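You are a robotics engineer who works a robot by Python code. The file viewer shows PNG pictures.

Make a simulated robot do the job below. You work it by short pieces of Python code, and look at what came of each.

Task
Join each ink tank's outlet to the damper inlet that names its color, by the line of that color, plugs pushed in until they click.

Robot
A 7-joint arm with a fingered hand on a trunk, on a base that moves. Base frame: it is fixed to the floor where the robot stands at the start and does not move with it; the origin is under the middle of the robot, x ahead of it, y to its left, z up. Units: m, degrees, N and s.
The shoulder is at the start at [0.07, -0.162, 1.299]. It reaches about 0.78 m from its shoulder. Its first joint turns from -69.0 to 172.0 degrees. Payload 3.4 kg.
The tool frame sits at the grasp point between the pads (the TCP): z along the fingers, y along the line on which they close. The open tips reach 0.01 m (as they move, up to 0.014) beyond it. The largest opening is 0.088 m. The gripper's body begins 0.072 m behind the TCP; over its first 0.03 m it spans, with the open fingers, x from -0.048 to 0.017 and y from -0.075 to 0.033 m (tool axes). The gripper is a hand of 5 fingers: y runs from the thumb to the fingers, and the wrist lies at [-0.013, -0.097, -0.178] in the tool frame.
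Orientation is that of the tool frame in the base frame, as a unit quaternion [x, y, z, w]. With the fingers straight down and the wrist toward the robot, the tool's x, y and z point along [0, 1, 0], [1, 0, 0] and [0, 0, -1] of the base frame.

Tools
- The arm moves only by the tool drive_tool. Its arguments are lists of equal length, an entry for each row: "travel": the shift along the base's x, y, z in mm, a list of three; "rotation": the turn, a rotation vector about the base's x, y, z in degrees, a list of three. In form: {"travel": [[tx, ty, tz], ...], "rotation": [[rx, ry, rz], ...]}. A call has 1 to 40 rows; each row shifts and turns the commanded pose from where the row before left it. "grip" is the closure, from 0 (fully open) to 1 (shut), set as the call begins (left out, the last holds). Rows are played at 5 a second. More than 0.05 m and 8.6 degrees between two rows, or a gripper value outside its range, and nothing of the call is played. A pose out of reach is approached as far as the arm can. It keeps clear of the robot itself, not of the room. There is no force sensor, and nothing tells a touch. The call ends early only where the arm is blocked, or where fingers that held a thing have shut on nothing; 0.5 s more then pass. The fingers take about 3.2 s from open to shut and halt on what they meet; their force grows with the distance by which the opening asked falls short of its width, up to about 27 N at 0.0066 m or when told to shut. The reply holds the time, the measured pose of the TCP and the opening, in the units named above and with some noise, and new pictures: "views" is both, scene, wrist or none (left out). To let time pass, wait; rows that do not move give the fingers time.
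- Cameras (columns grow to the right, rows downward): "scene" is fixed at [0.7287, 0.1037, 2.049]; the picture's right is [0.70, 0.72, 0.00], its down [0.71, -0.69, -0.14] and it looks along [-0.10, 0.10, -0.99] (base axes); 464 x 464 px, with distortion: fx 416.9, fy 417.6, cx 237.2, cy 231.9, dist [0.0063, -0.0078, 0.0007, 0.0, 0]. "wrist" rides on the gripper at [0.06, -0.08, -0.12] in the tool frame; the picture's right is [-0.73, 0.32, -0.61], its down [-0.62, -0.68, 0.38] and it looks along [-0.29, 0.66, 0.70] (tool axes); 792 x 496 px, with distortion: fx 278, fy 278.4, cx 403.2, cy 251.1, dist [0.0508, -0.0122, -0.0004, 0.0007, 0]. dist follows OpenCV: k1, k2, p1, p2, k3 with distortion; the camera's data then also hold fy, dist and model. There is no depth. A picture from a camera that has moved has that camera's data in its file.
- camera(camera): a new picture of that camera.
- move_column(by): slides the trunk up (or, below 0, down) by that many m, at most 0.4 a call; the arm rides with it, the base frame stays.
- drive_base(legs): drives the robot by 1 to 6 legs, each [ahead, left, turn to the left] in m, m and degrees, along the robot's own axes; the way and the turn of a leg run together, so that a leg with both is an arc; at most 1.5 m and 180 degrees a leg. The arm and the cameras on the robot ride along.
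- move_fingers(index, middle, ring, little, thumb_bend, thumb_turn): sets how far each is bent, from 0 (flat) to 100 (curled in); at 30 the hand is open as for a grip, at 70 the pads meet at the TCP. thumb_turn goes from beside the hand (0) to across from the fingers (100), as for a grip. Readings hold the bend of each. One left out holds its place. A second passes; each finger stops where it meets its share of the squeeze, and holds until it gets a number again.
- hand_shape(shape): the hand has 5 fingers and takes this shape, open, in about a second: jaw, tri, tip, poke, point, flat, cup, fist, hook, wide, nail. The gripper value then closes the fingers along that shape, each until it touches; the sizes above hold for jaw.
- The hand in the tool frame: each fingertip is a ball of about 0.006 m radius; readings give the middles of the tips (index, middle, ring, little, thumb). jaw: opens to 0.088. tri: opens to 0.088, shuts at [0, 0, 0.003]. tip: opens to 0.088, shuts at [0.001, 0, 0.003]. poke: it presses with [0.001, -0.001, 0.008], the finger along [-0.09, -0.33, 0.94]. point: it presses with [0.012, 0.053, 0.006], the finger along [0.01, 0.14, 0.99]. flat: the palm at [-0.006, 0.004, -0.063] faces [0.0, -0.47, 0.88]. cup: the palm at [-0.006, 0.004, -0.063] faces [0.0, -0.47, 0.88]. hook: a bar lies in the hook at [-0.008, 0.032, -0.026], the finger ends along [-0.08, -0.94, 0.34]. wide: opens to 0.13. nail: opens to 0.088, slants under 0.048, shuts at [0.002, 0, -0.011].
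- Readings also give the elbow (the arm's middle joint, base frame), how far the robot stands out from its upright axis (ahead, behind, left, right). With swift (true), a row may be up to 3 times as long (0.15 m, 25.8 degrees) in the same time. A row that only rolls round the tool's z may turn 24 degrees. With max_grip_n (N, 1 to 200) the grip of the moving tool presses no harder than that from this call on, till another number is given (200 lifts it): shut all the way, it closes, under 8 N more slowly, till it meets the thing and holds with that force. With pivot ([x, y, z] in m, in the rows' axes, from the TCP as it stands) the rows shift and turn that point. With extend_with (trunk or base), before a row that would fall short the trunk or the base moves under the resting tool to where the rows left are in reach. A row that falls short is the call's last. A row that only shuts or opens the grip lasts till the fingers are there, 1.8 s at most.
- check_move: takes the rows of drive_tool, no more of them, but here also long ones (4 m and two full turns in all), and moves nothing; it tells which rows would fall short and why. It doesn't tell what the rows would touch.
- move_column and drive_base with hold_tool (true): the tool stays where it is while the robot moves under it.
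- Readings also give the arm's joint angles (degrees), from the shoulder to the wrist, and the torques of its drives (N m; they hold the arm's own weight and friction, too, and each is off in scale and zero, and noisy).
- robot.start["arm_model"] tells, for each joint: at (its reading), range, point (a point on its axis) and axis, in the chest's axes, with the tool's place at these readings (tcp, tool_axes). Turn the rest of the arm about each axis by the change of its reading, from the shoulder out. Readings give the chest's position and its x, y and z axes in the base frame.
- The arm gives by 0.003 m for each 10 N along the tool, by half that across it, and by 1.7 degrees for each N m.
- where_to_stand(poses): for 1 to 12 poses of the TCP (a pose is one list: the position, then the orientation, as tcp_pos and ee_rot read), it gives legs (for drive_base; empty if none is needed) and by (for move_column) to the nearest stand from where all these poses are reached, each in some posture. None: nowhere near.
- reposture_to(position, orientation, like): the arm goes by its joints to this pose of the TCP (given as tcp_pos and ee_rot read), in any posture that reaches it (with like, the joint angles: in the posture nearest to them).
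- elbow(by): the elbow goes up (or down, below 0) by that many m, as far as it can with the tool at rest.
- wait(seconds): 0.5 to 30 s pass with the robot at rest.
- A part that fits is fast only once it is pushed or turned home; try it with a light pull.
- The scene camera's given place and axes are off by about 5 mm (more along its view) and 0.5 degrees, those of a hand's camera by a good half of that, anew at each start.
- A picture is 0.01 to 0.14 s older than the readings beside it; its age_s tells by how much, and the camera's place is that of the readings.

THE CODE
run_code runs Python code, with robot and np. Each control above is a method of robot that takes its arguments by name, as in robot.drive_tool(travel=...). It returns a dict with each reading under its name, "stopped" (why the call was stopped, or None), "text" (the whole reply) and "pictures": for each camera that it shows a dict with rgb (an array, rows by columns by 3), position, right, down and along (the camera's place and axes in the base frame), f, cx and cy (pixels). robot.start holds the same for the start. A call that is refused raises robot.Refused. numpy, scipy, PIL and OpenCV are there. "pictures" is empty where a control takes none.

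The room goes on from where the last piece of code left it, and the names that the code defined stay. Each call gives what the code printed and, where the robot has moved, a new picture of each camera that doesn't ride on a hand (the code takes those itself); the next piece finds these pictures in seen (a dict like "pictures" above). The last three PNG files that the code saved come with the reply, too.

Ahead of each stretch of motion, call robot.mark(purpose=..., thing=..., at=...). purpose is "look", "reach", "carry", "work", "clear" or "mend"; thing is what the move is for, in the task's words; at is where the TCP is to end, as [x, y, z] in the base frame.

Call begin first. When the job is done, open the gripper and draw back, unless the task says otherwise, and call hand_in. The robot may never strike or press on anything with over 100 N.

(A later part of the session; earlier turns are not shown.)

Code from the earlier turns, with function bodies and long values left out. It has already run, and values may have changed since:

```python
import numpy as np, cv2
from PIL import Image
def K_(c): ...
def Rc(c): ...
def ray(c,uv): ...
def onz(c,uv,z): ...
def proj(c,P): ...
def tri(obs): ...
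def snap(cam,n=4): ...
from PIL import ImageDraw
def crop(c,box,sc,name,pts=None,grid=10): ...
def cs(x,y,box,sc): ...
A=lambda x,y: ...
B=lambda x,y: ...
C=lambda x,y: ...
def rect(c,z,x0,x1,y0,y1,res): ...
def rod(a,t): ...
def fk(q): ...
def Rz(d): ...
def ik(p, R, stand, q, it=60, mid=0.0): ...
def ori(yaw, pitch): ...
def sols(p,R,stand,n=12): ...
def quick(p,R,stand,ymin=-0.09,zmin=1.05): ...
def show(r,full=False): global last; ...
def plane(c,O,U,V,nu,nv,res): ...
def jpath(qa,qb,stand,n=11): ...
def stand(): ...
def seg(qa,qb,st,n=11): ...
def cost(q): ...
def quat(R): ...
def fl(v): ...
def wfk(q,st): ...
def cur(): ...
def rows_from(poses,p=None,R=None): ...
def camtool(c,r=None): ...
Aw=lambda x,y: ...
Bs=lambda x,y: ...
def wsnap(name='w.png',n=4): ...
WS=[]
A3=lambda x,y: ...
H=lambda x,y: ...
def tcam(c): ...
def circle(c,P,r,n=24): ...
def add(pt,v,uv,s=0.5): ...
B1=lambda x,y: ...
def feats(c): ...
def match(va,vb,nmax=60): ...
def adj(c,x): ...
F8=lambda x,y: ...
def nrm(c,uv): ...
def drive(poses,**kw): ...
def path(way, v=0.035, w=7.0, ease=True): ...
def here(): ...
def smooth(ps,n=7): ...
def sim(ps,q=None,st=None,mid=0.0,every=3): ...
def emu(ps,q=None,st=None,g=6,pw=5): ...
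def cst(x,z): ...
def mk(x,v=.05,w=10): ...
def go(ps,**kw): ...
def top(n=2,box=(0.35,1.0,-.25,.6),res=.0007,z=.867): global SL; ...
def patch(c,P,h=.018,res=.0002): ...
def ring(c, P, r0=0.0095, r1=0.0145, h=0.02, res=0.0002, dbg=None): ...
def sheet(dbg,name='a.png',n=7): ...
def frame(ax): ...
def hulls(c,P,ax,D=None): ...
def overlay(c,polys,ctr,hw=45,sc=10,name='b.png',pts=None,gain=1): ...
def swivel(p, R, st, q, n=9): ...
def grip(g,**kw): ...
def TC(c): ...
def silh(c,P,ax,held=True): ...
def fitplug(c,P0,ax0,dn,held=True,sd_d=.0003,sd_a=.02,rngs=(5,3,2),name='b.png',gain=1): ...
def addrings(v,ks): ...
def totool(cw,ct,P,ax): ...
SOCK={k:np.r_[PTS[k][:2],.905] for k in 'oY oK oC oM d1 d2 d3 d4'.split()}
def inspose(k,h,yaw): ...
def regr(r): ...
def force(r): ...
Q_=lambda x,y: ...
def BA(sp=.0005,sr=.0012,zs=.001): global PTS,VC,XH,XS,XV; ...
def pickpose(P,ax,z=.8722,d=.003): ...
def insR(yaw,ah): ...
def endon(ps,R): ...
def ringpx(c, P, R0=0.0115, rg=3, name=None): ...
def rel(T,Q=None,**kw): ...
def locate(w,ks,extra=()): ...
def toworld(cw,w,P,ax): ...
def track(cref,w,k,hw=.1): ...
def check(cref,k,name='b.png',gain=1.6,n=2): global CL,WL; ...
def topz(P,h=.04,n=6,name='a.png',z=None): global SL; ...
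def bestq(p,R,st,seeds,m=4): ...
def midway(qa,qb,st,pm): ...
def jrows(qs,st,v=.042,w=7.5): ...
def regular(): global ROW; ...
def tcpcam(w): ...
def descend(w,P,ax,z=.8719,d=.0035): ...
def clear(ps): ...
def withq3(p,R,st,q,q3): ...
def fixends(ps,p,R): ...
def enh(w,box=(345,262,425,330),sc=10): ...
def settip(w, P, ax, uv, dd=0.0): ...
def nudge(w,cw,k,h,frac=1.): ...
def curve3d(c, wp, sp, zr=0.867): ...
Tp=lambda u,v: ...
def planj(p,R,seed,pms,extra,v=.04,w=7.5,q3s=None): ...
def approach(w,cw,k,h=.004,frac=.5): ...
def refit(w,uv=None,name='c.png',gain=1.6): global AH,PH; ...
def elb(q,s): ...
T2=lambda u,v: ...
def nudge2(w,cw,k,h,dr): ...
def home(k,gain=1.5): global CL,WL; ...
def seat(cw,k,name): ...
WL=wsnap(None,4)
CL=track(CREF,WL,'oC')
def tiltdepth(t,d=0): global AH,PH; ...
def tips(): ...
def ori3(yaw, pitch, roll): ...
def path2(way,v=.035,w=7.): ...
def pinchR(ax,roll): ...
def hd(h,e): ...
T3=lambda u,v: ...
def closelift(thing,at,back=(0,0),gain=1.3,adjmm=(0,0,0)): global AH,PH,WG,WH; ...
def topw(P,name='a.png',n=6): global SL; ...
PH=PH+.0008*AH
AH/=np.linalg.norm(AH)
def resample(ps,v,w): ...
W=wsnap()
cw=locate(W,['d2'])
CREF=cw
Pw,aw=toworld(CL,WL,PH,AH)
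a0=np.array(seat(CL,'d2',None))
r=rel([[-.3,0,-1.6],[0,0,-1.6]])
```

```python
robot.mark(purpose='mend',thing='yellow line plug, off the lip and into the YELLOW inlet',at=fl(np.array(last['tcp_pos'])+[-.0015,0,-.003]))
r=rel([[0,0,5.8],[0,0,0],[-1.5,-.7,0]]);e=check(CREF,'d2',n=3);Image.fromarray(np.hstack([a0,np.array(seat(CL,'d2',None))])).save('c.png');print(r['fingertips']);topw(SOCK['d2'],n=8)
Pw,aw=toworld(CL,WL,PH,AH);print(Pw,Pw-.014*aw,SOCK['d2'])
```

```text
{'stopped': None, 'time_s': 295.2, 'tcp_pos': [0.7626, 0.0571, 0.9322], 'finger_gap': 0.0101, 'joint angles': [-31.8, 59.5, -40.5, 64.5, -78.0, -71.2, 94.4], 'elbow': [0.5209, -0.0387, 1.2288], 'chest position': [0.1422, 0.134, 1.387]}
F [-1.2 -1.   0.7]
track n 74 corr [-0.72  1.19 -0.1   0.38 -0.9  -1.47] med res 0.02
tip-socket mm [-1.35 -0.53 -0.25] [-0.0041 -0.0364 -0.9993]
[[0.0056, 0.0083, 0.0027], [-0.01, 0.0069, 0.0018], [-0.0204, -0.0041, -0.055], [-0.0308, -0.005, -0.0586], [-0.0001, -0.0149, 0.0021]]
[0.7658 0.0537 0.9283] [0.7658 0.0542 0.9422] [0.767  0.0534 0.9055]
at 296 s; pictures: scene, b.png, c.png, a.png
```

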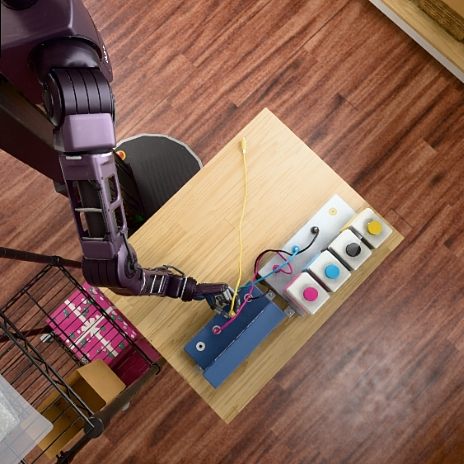

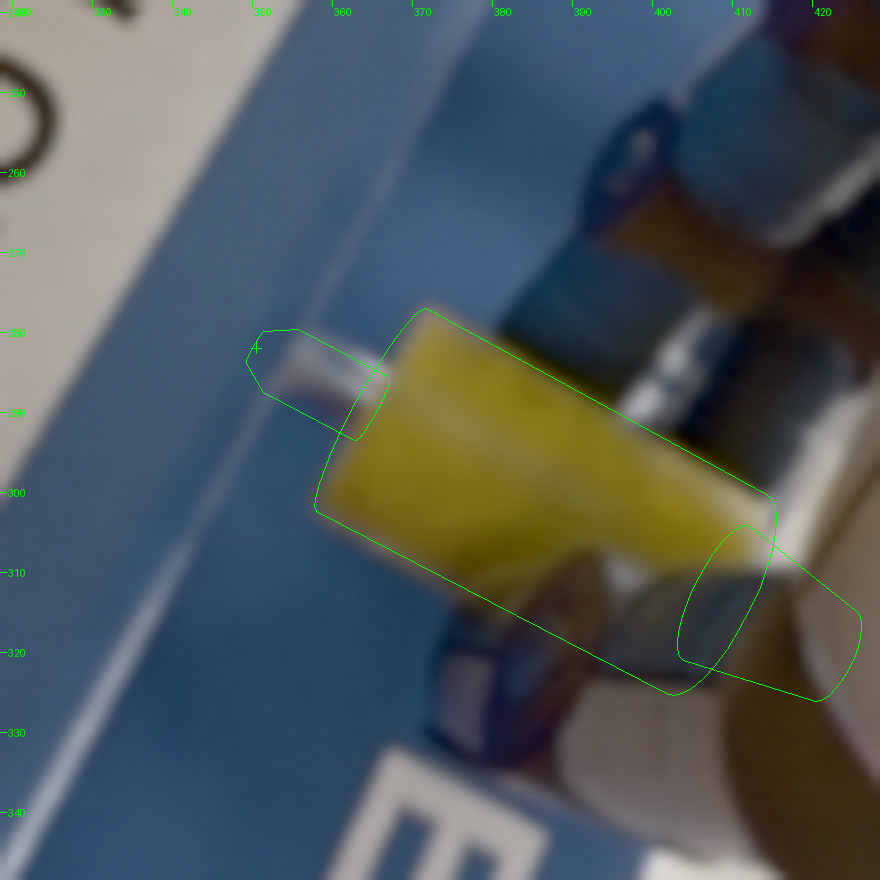

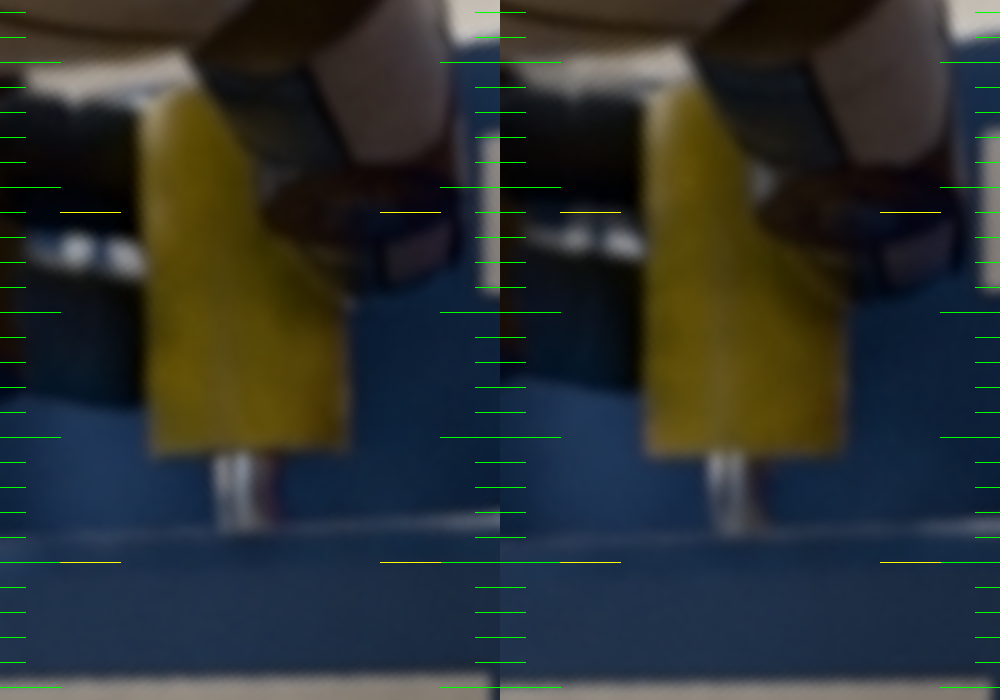

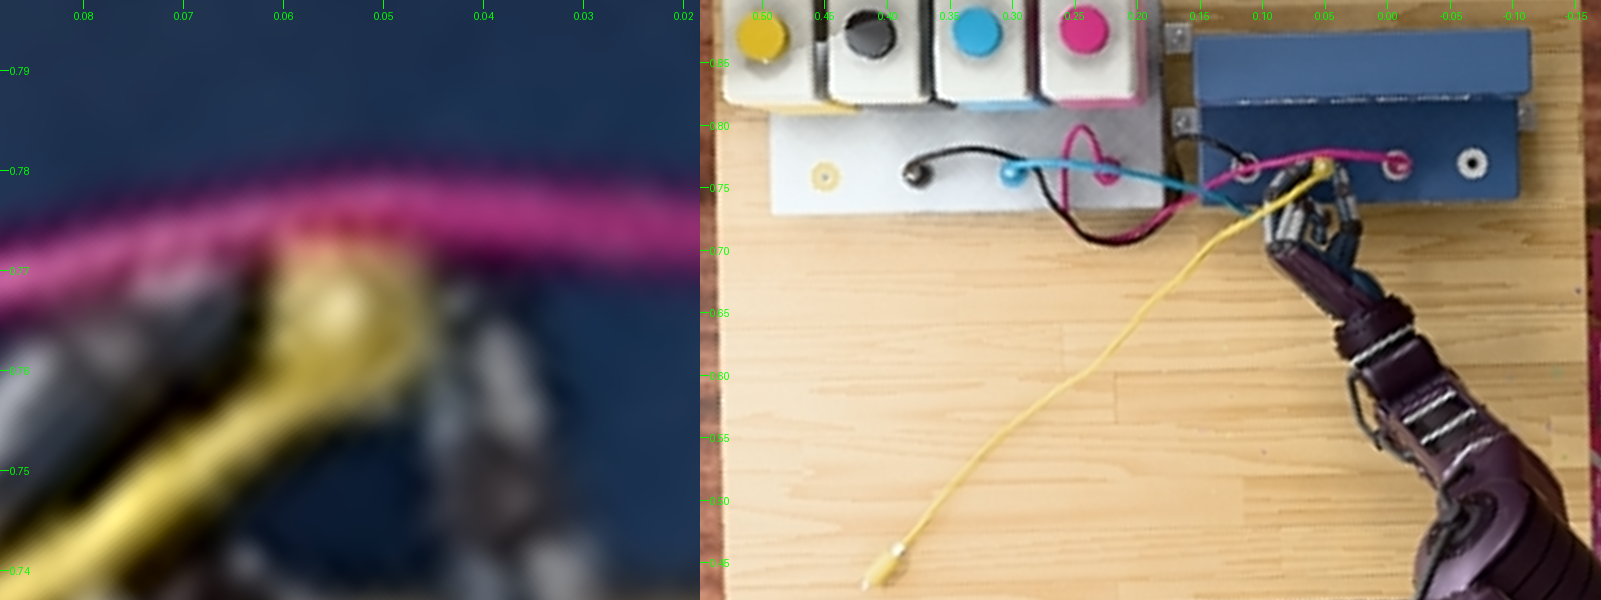

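```python
robot.mark(purpose='work',thing='yellow line plug into the YELLOW damper inlet',at=fl(np.array(last['tcp_pos'])+[0,0,-.012]))
r=rel([[0,0,-2.6],[0,0,-2.4]]);e=check(CREF,'d2',n=3);Image.fromarray(np.hstack([a0,np.array(seat(CL,'d2',None))])).save('c.png');print(r['fingertips']);topw(SOCK['d2'],n=4)
```

```text
{'stopped': None, 'time_s': 296.6, 'tcp_pos': [0.7637, 0.0567, 0.928], 'finger_gap': 0.0101, 'joint angles': [-30.8, 58.6, -40.9, 62.8, -78.8, -70.9, 95.1], 'elbow': [0.5156, -0.0352, 1.2239], 'chest position': [0.1411, 0.134, 1.3867]}
F [-2.6 -0.1  5.4]
track n 74 corr [-0.18  1.03  0.58 -1.    0.59  1.82] med res 0.03
tip-socket mm [-1.9  -0.05 -4.21] [-0.0023 -0.0357 -0.9994]
[[0.006, 0.0072, 0.0027], [-0.0071, 0.0083, 0.003], [-0.0204, -0.0041, -0.055], [-0.0308, -0.005, -0.0586], [-0.0021, -0.0152, 0.0023]]
at 297 s; pictures: scene, b.png, c.png, a.png
```

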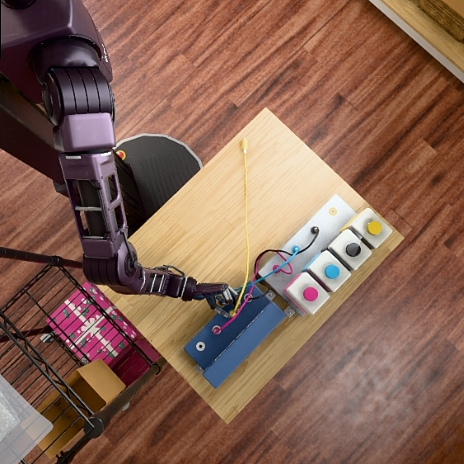

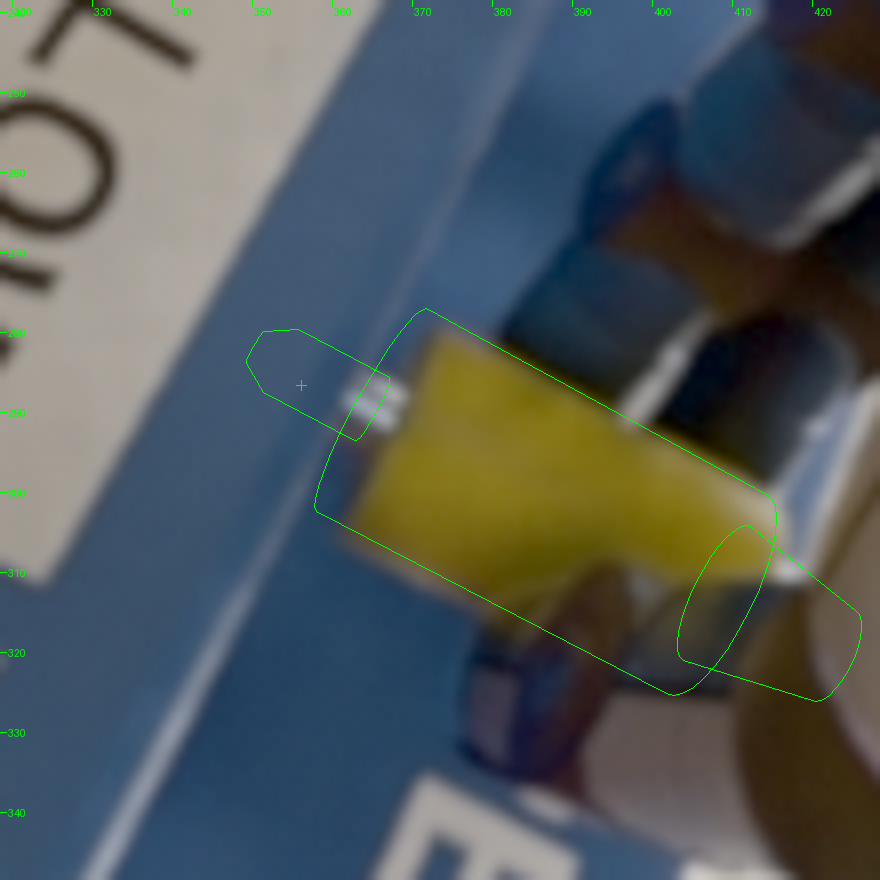

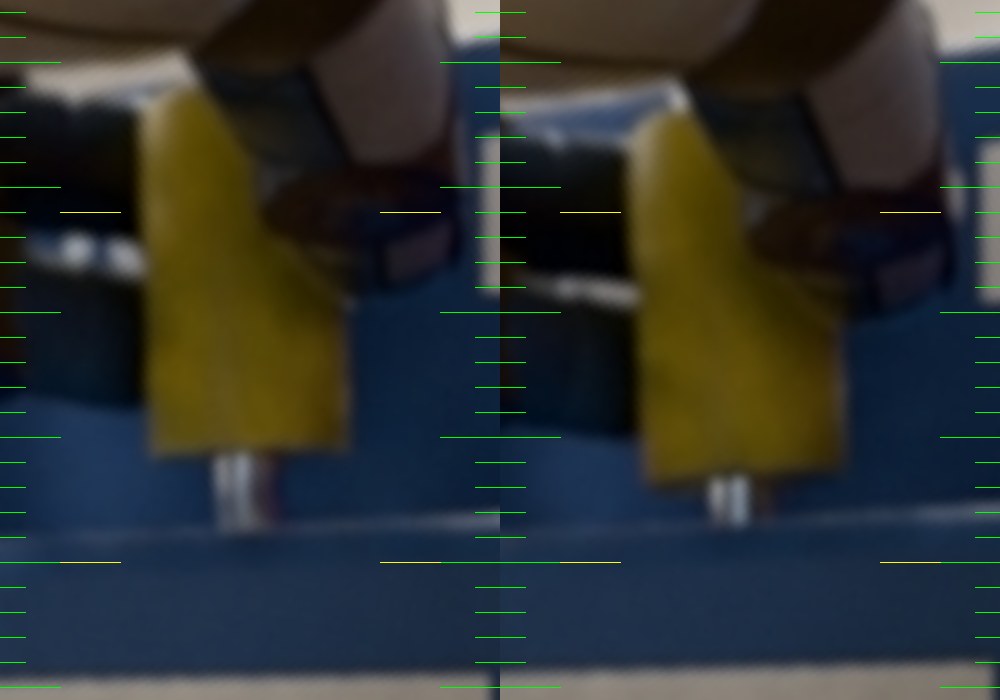

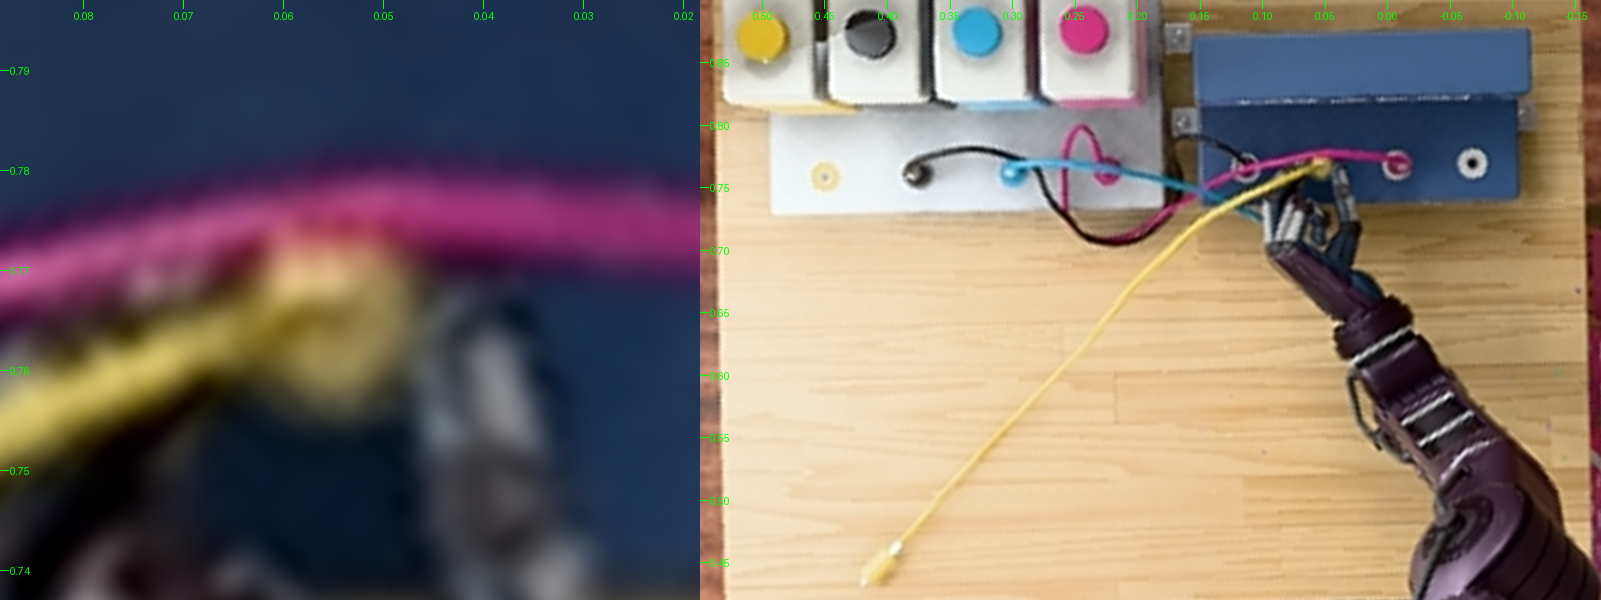

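```python
r=rel([[.4,-.5,-3],[.5,-.5,-3],[.3,0,-3.2]]);home('d2');a0=np.array(seat(CL,'d2','c.png'))
```

```text
{'stopped': None, 'time_s': 297.9, 'tcp_pos': [0.7637, 0.0589, 0.9209], 'finger_gap': 0.01, 'joint angles': [-28.7, 56.5, -41.6, 58.7, -80.7, -70.3, 96.9], 'elbow': [0.5134, -0.0316, 1.2117], 'chest position': [0.141, 0.1346, 1.3868]}
F [-2.2  1.3  9.4]
track n 74 corr [-0.63  1.53  0.69  0.86  0.77  0.94] med res 0.03
cam [ 0.6266 -0.0098  0.8807] tcp [0.7647 0.057  0.9217] hand depth [ -0.6  -0.8 -11. ] [[0.006, 0.0072, 0.0027], [-0.0081, 0.0091, 0.0022], [-0.0204, -0.0041, -0.055], [-0.0308, -0.005, -0.0586], [-0.0037, -0.0153, 0.0022]]
at 298 s; pictures: scene, b.png, c.png
```

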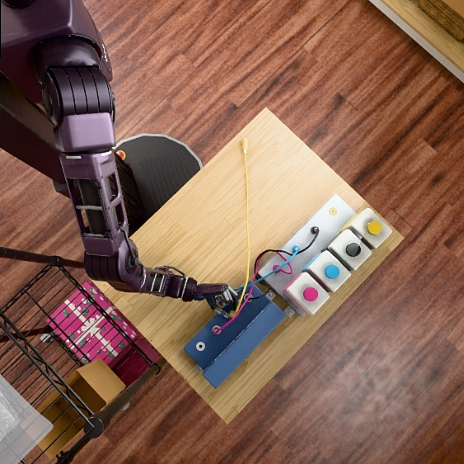

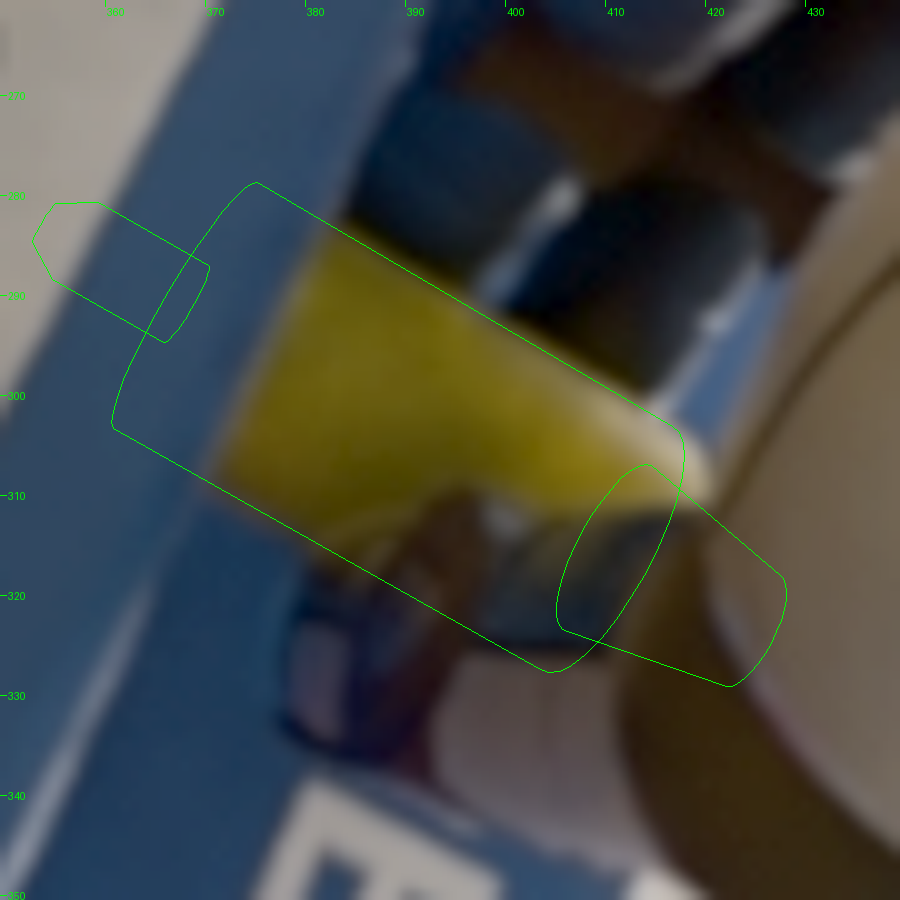

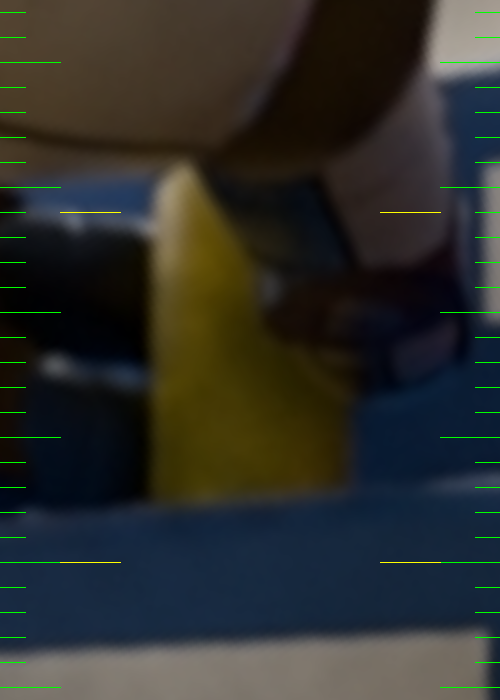

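```python
r=rel([[0,0,-2],[0,0,-2]]);home('d2');a1=np.array(seat(CL,'d2',None));Image.fromarray(np.hstack([a0,a1])).save('c.png')
```

```text
{'stopped': None, 'time_s': 298.7, 'tcp_pos': [0.7637, 0.0564, 0.9193], 'finger_gap': 0.0101, 'joint angles': [-28.1, 56.0, -41.8, 57.5, -81.2, -70.1, 97.5], 'elbow': [0.5097, -0.0288, 1.2099], 'chest position': [0.1402, 0.1349, 1.3869]}
F [-3.   1.9 12.7]
track n 73 corr [ 0.3   0.9  -0.01  0.84 -0.16 -0.26] med res 0.04
cam [ 0.6263 -0.0101  0.8781] tcp [0.7644 0.0567 0.9194] hand depth [ -0.9  -1.1 -13.3] [[0.0058, 0.0079, 0.0033], [-0.0081, 0.0091, 0.0022], [-0.0204, -0.0041, -0.055], [-0.0308, -0.005, -0.0586], [-0.0037, -0.0153, 0.0022]]
at 299 s; pictures: scene, b.png, c.png
```

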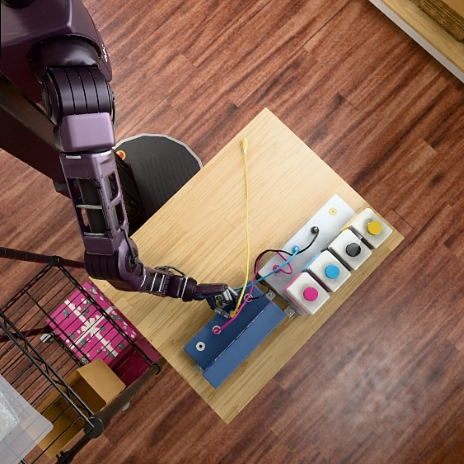

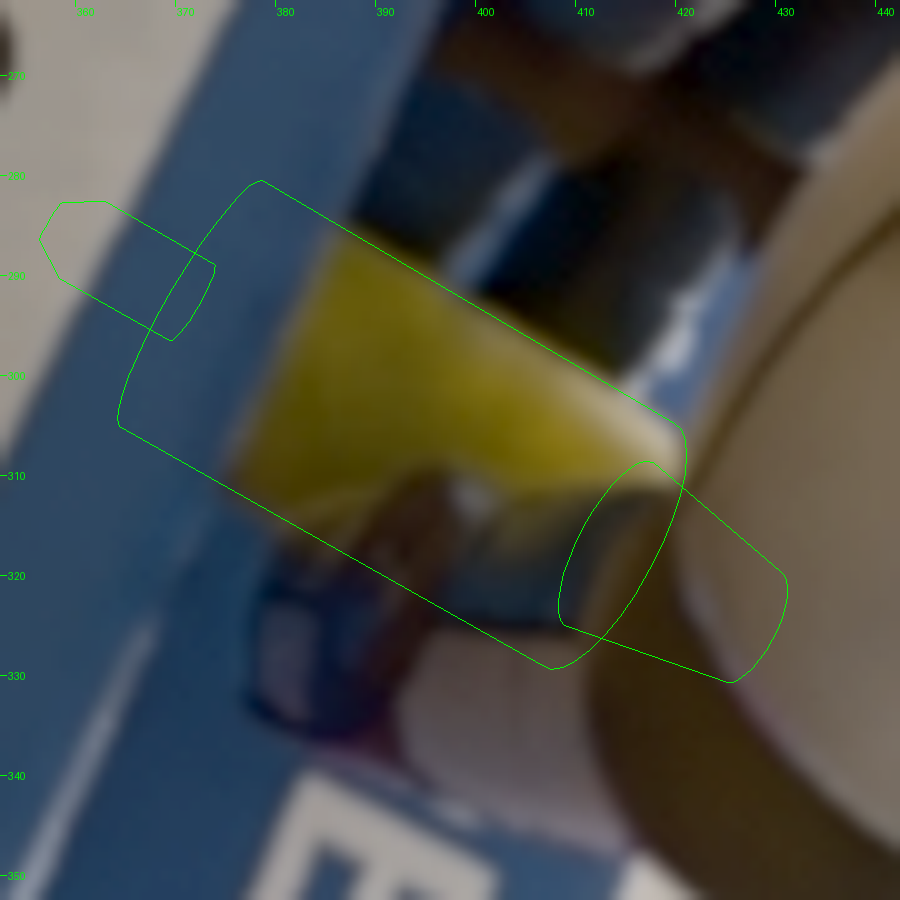

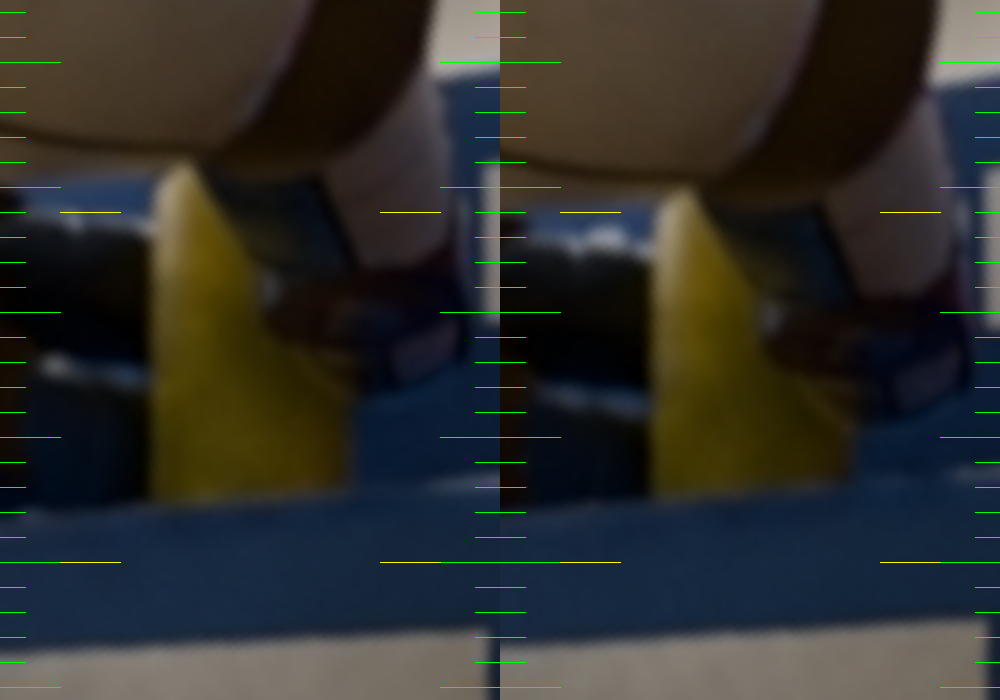

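```python
r=rel([[0,0,-2.2]]);home('d2');a2=np.array(seat(CL,'d2',None))
r=rel([[0,0,5],[0,0,4],[0,0,2.3]]);home('d2');a3=np.array(seat(CL,'d2',None))
Image.fromarray(np.clip(np.hstack([a1,a2,a3])*1.6,0,255).astype(np.uint8)).save('c.png')
```

```text
{'stopped': None, 'time_s': 299.3, 'tcp_pos': [0.7629, 0.056, 0.9171], 'finger_gap': 0.0105, 'joint angles': [-27.6, 55.6, -42.0, 56.6, -81.6, -69.8, 98.0], 'elbow': [0.5084, -0.0277, 1.209], 'chest position': [0.1364, 0.135, 1.3864]}
F [-4.   1.3 15.8]
track n 73 corr [-0.02  1.45 -0.12  1.47 -0.02 -0.49] med res 0.03
cam [ 0.6263 -0.0101  0.8772] tcp [0.7645 0.0567 0.918 ] hand depth [ -0.9  -1.1 -14.7] [[0.0058, 0.0079, 0.0033], [-0.0074, 0.0084, 0.003], [-0.0204, -0.0041, -0.055], [-0.0308, -0.005, -0.0586], [-0.0037, -0.0153, 0.0022]]
{'stopped': None, 'time_s': 300.4, 'tcp_pos': [0.7639, 0.0542, 0.9213], 'finger_gap': 0.0099, 'joint angles': [-30.0, 57.6, -41.2, 60.9, -79.7, -70.3, 96.1], 'elbow': [0.5134, -0.0365, 1.2195], 'chest position': [0.1429, 0.1332, 1.3858]}
F [-3.  -0.5 -3.2]
track n 74 corr [-0.6  -0.34 -0.05  1.2   0.26 -1.13] med res 0.03
cam [ 0.626  -0.0107  0.883 ] tcp [0.7645 0.0562 0.9223] hand depth [ -1.1  -1.7 -10.4] [[0.0075, 0.0081, 0.0032], [-0.0074, 0.0083, 0.0016], [-0.0204, -0.0041, -0.055], [-0.0308, -0.005, -0.0586], [0.0019, -0.015, 0.0017]]
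at 300 s; pictures: scene, b.png, c.png
```

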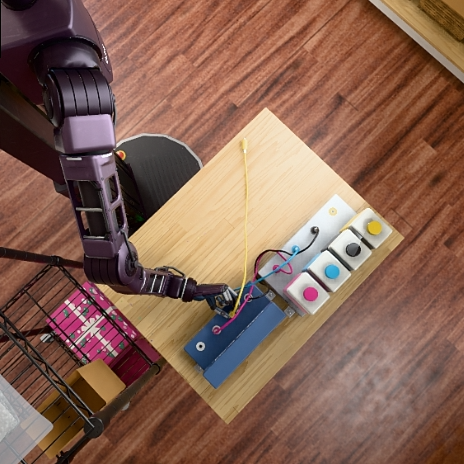

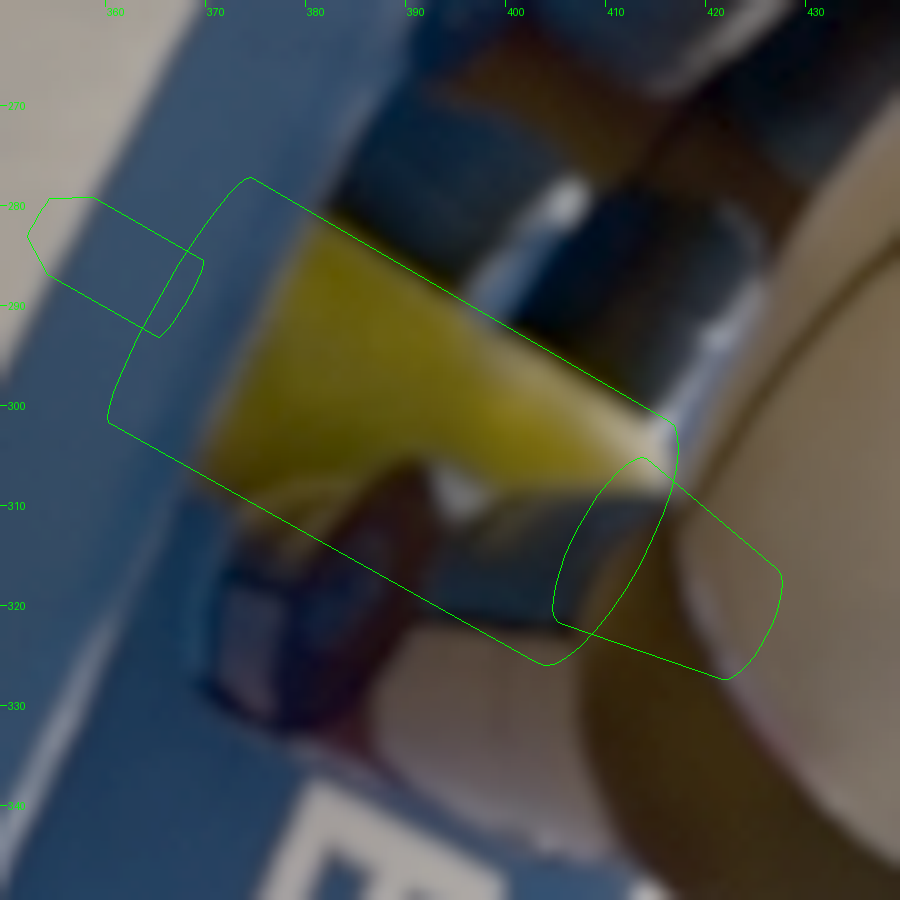

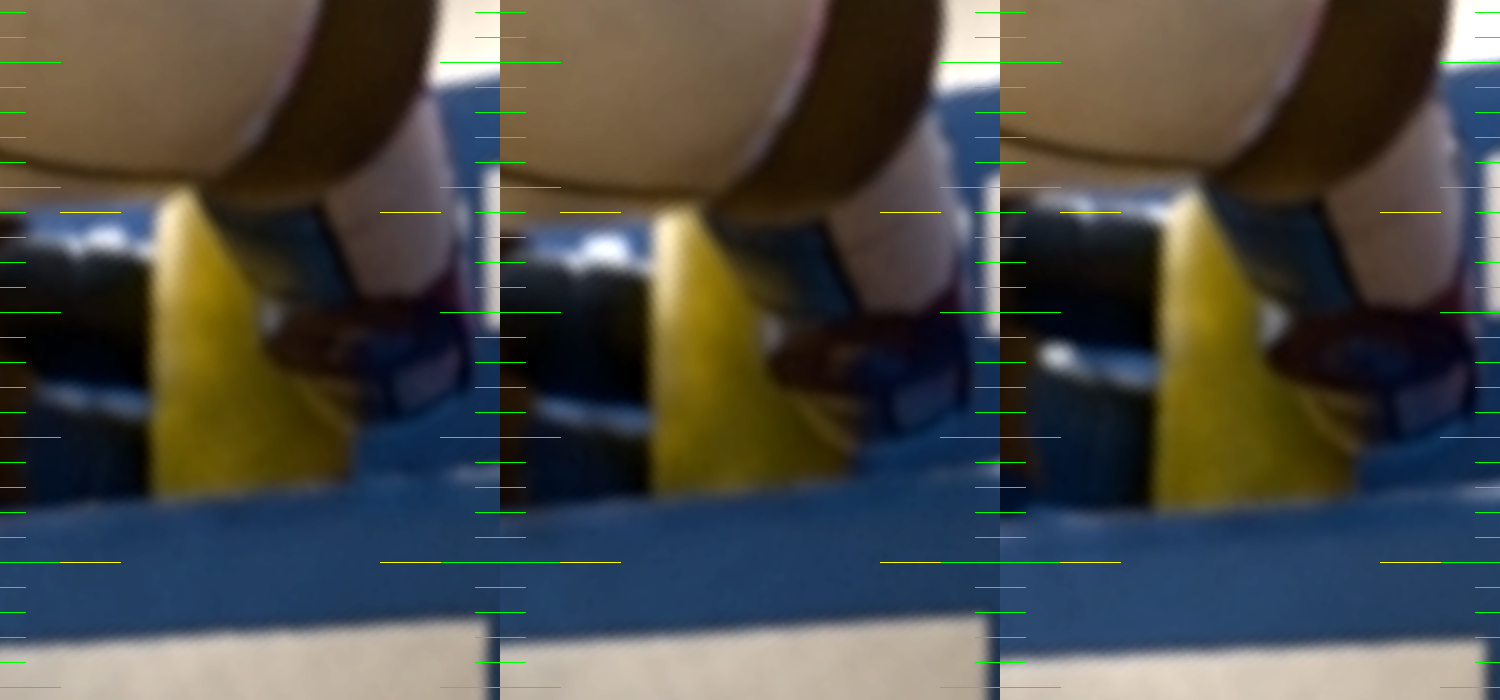

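```python
r=rel([[0,0,2.2]]);Fz=force(r)[1][2];home('d2');a4=np.array(seat(CL,'d2',None))
if Fz<-4:
    robot.mark(purpose='clear',thing='yellow line plug at the damper inlet',at=[.70,.035,.955])
    r=grip(.70)
    h=here();print(h);b=-(Rz(h[3]-90)@[1,0,0])
    ps=path([h,(h[0]+.022*b[0],h[1]+.022*b[1]-.003,h[2]+.010,h[3]+1,h[4]+2),(.705,.04,.95,h[3]+8,-70)],v=.025);print(clear(ps))
    r=go(ps);w=wsnap();top();cw=track(CREF,w,'d2');Image.fromarray(np.clip(np.hstack([a4]+[np.array(seat(cw,k,None)) for k in ('d1','d2','d3')])*1.4,0,255).astype(np.uint8)).save('c.png')
```

```text
{'stopped': None, 'time_s': 301.0, 'tcp_pos': [0.7639, 0.0561, 0.9242], 'finger_gap': 0.0104, 'joint angles': [-30.4, 57.9, -41.1, 61.5, -79.5, -70.6, 96.0], 'elbow': [0.5154, -0.0361, 1.2234], 'chest position': [0.1434, 0.1335, 1.3867]}
F [-2.5 -0.3 -5.2]
track n 75 corr [-0.12  0.67  0.35  0.85 -0.14 -0.53] med res 0.03
cam [ 0.6262 -0.0112  0.8846] tcp [0.7648 0.0557 0.924 ] hand depth [-0.8 -2.1 -8.7] [[0.006, 0.0081, 0.0031], [-0.0074, 0.0083, 0.0016], [-0.0204, -0.0041, -0.055], [-0.0308, -0.005, -0.0586], [0.003, -0.0154, 0.0022]]
{'stopped': None, 'time_s': 302.5, 'tcp_pos': [0.7647, 0.0549, 0.926], 'finger_gap': 0.0275, 'joint angles': [-30.6, 58.1, -41.0, 61.7, -79.4, -70.7, 96.0], 'elbow': [0.5196, -0.0378, 1.2184], 'chest position': [0.1421, 0.1338, 1.3856]}
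[[0.007, 0.0193, 0.0028], [-0.0067, 0.0185, 0.003], [-0.0218, -0.005, -0.0472], [-0.0312, -0.0062, -0.0526], [0.0007, -0.0196, 0.0021]] [-1.52, 9.8, 2.16, -0.48, -0.04, -0.65, -0.07]
(np.float64(0.7647), np.float64(0.0549), np.float64(0.926), np.float64(83.70114638436345), np.float64(-79.64157416077315))
[0.17 0.09]
{'stopped': None, 'time_s': 304.0, 'tcp_pos': [0.7043, 0.041, 0.9509], 'finger_gap': 0.0274, 'joint angles': [-52.1, 67.0, -33.1, 81.7, -81.8, -72.6, 96.2], 'elbow': [0.5332, -0.0653, 1.2855], 'chest position': [0.1431, 0.1334, 1.3872]}
track n 74 corr [-1.13  0.54  0.76  0.65  0.52 -0.12] med res 0.07
at 304 s; pictures: scene, w.png, a.png, c.png
```

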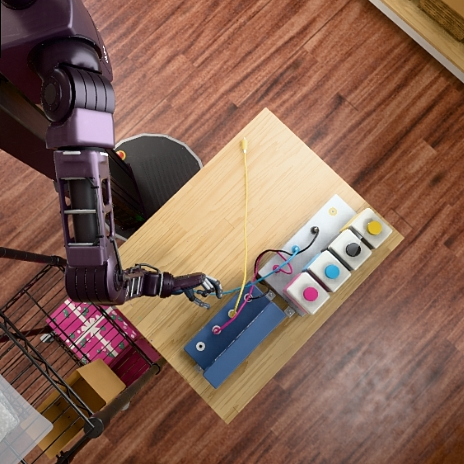

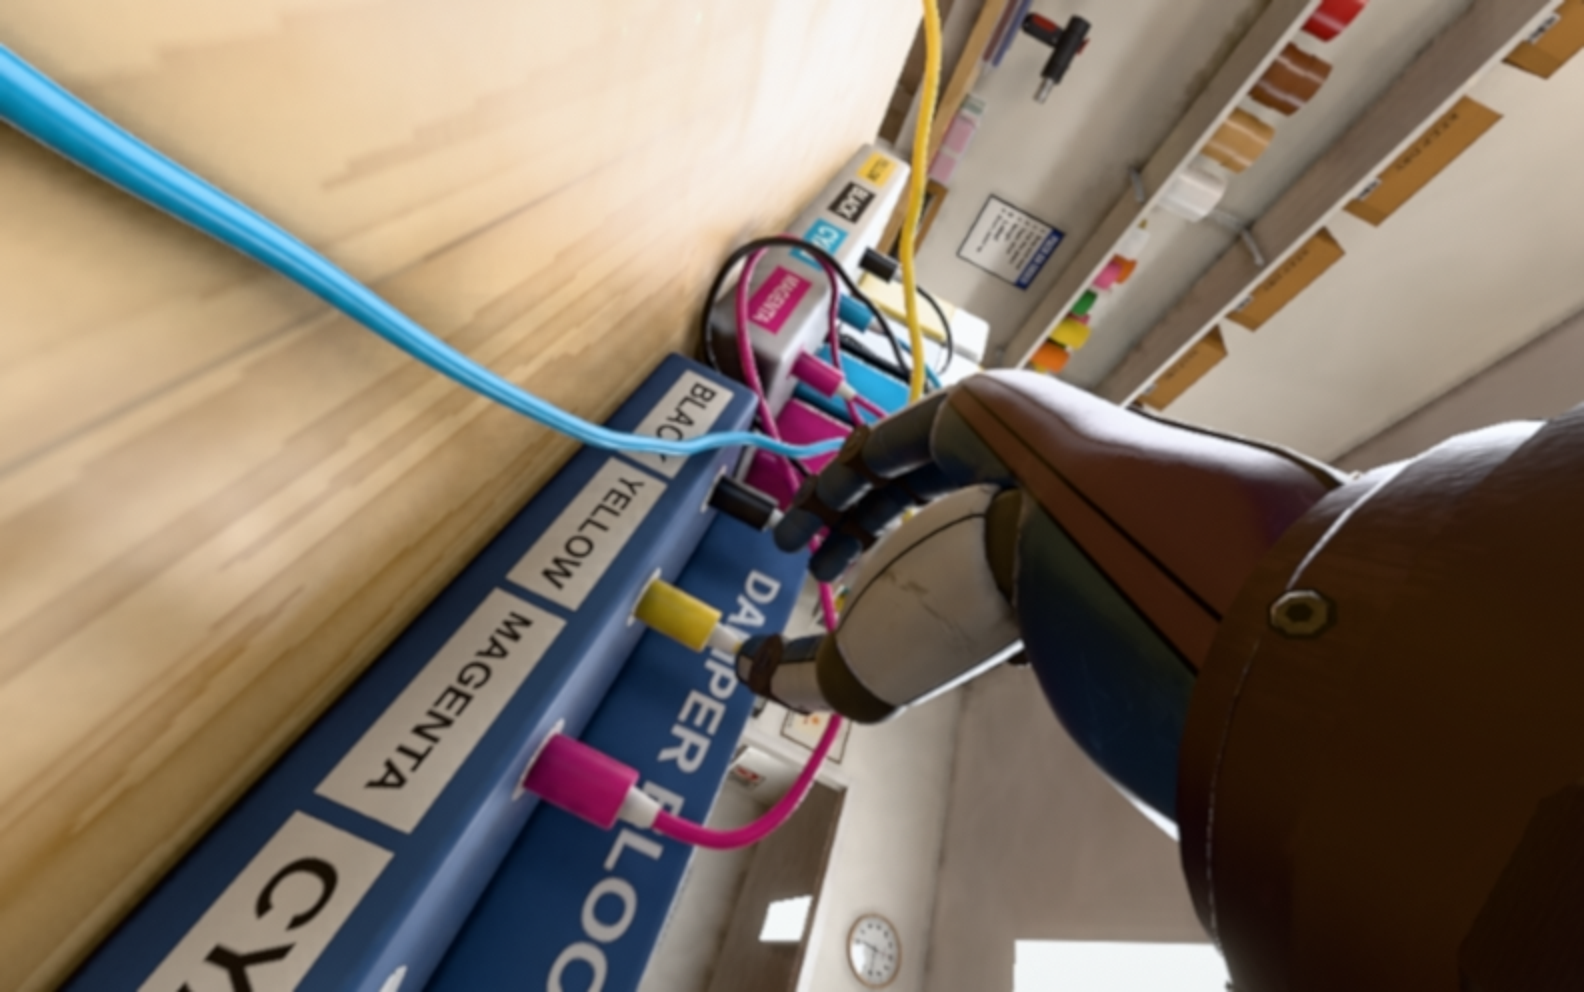

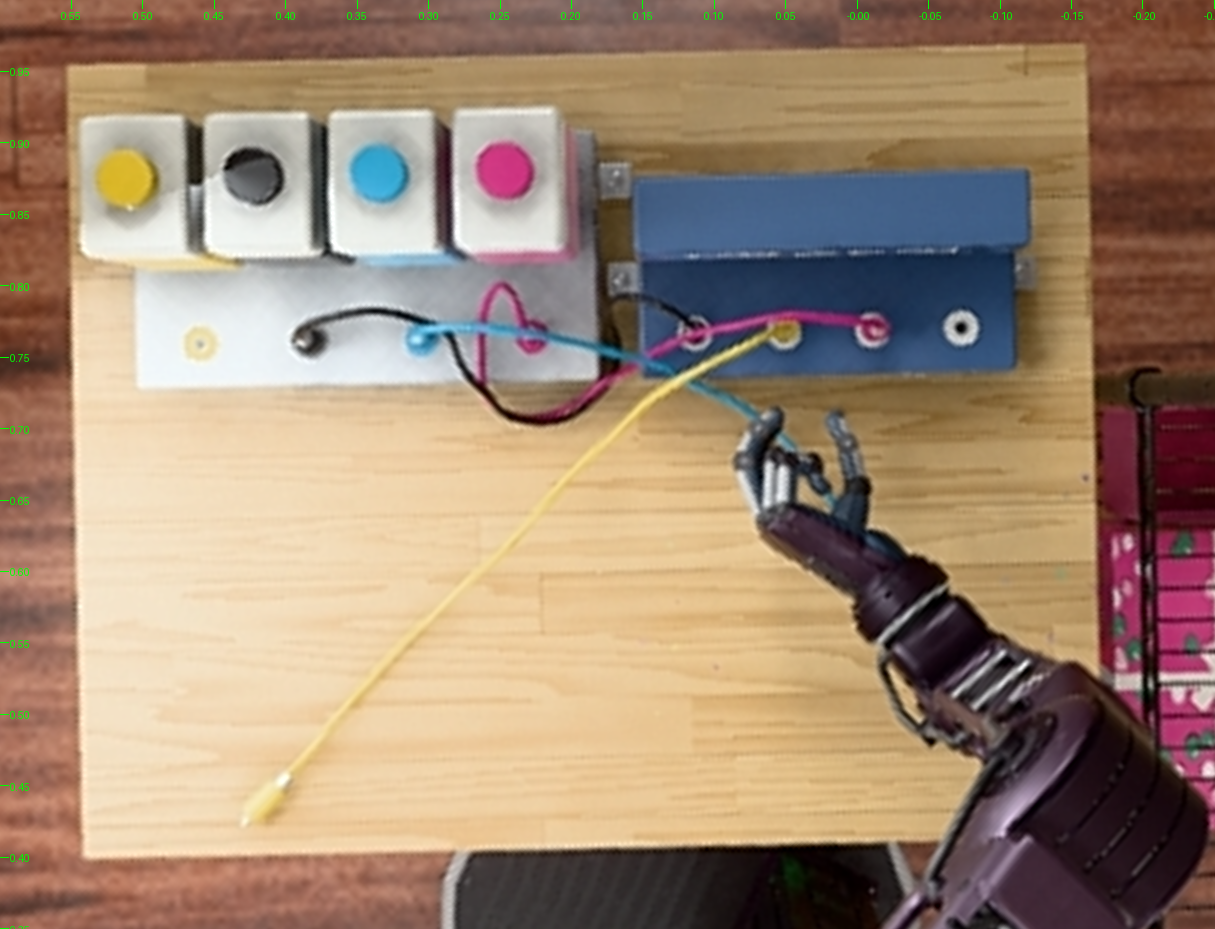

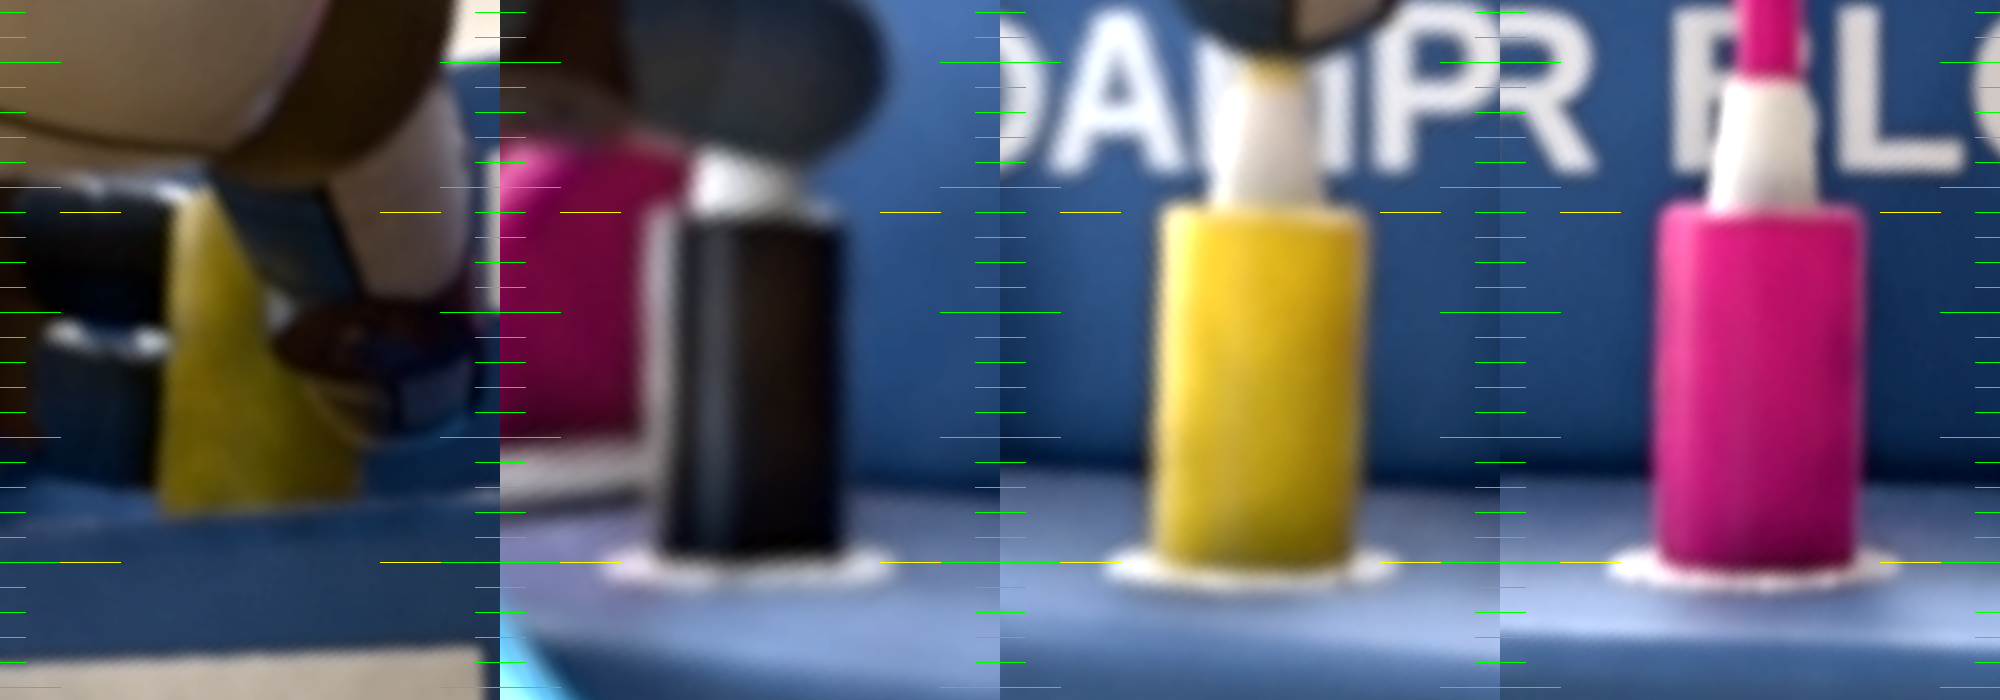

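```python
def byt(t): return [c for c in WS if abs(c['r']['time_s']-t)<.06][-1]
def seat2(cw,k):
    dn=SOCK[k]-cw['position'];el=np.degrees(np.arctan2(-dn[2],np.linalg.norm(dn[:2])));D=np.linalg.norm(dn[:2]);dn[2]=0;dn/=D;sv=np.cross([0,0,1.],dn);out=[]
    for top_,n in ((42,425),(4,200)):
        im=plane(cw,SOCK[k]+[0,0,top_/1000]+.013*sv,-sv,np.array([0,0,-1.]),650,n,.00004).resize((390,n));im=Image.fromarray(np.clip(np.array(im)*1.3,0,255).astype(np.uint8));d=ImageDraw.Draw(im)
        for hmm in range(top_-17,top_+1): v=(top_-hmm)/.04;d.line([0,v,14,v],fill=(0,255,0));d.text((16,v-5),str(hmm),fill=(0,255,0));d.line([376,v,390,v],fill=(0,255,0))
        out.append(np.array(im))
    print(k,'dist',round(D,3),'cam h',round((cw['position'][2]-SOCK[k][2])*1000),'heading',round(np.degrees(np.arctan2(dn[1],dn[0]))));return np.vstack(out)
L=[(locate(byt(214.5),['oC']),'oM'),(locate(byt(265.7),['oC']),'oM'),(adj(byt(202.5),XH),'oM'),(locate(byt(290.3),['d2']),'d3'),(adj(byt(275.5),XH),'oC')]
Image.fromarray(np.hstack([seat2(*x) for x in L])).save('c.png')
```

```text
pose corr [-0.23  0.11 -0.1   0.11  0.26  0.04] res [-0.  0.]
pose corr [ 0.51  0.58  0.17  0.54 -0.52  0.17] res [0.1 0.1]
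pose corr [-0.09  0.12 -0.03  0.12  0.09  0.04] res [-0.  0.]
oM dist 0.171 cam h 25 heading -19
oM dist 0.162 cam h 15 heading -17
oM dist 0.194 cam h 28 heading 35
d3 dist 0.144 cam h 17 heading 2
oC dist 0.227 cam h 34 heading 11
at 304 s; pictures: c.png
```

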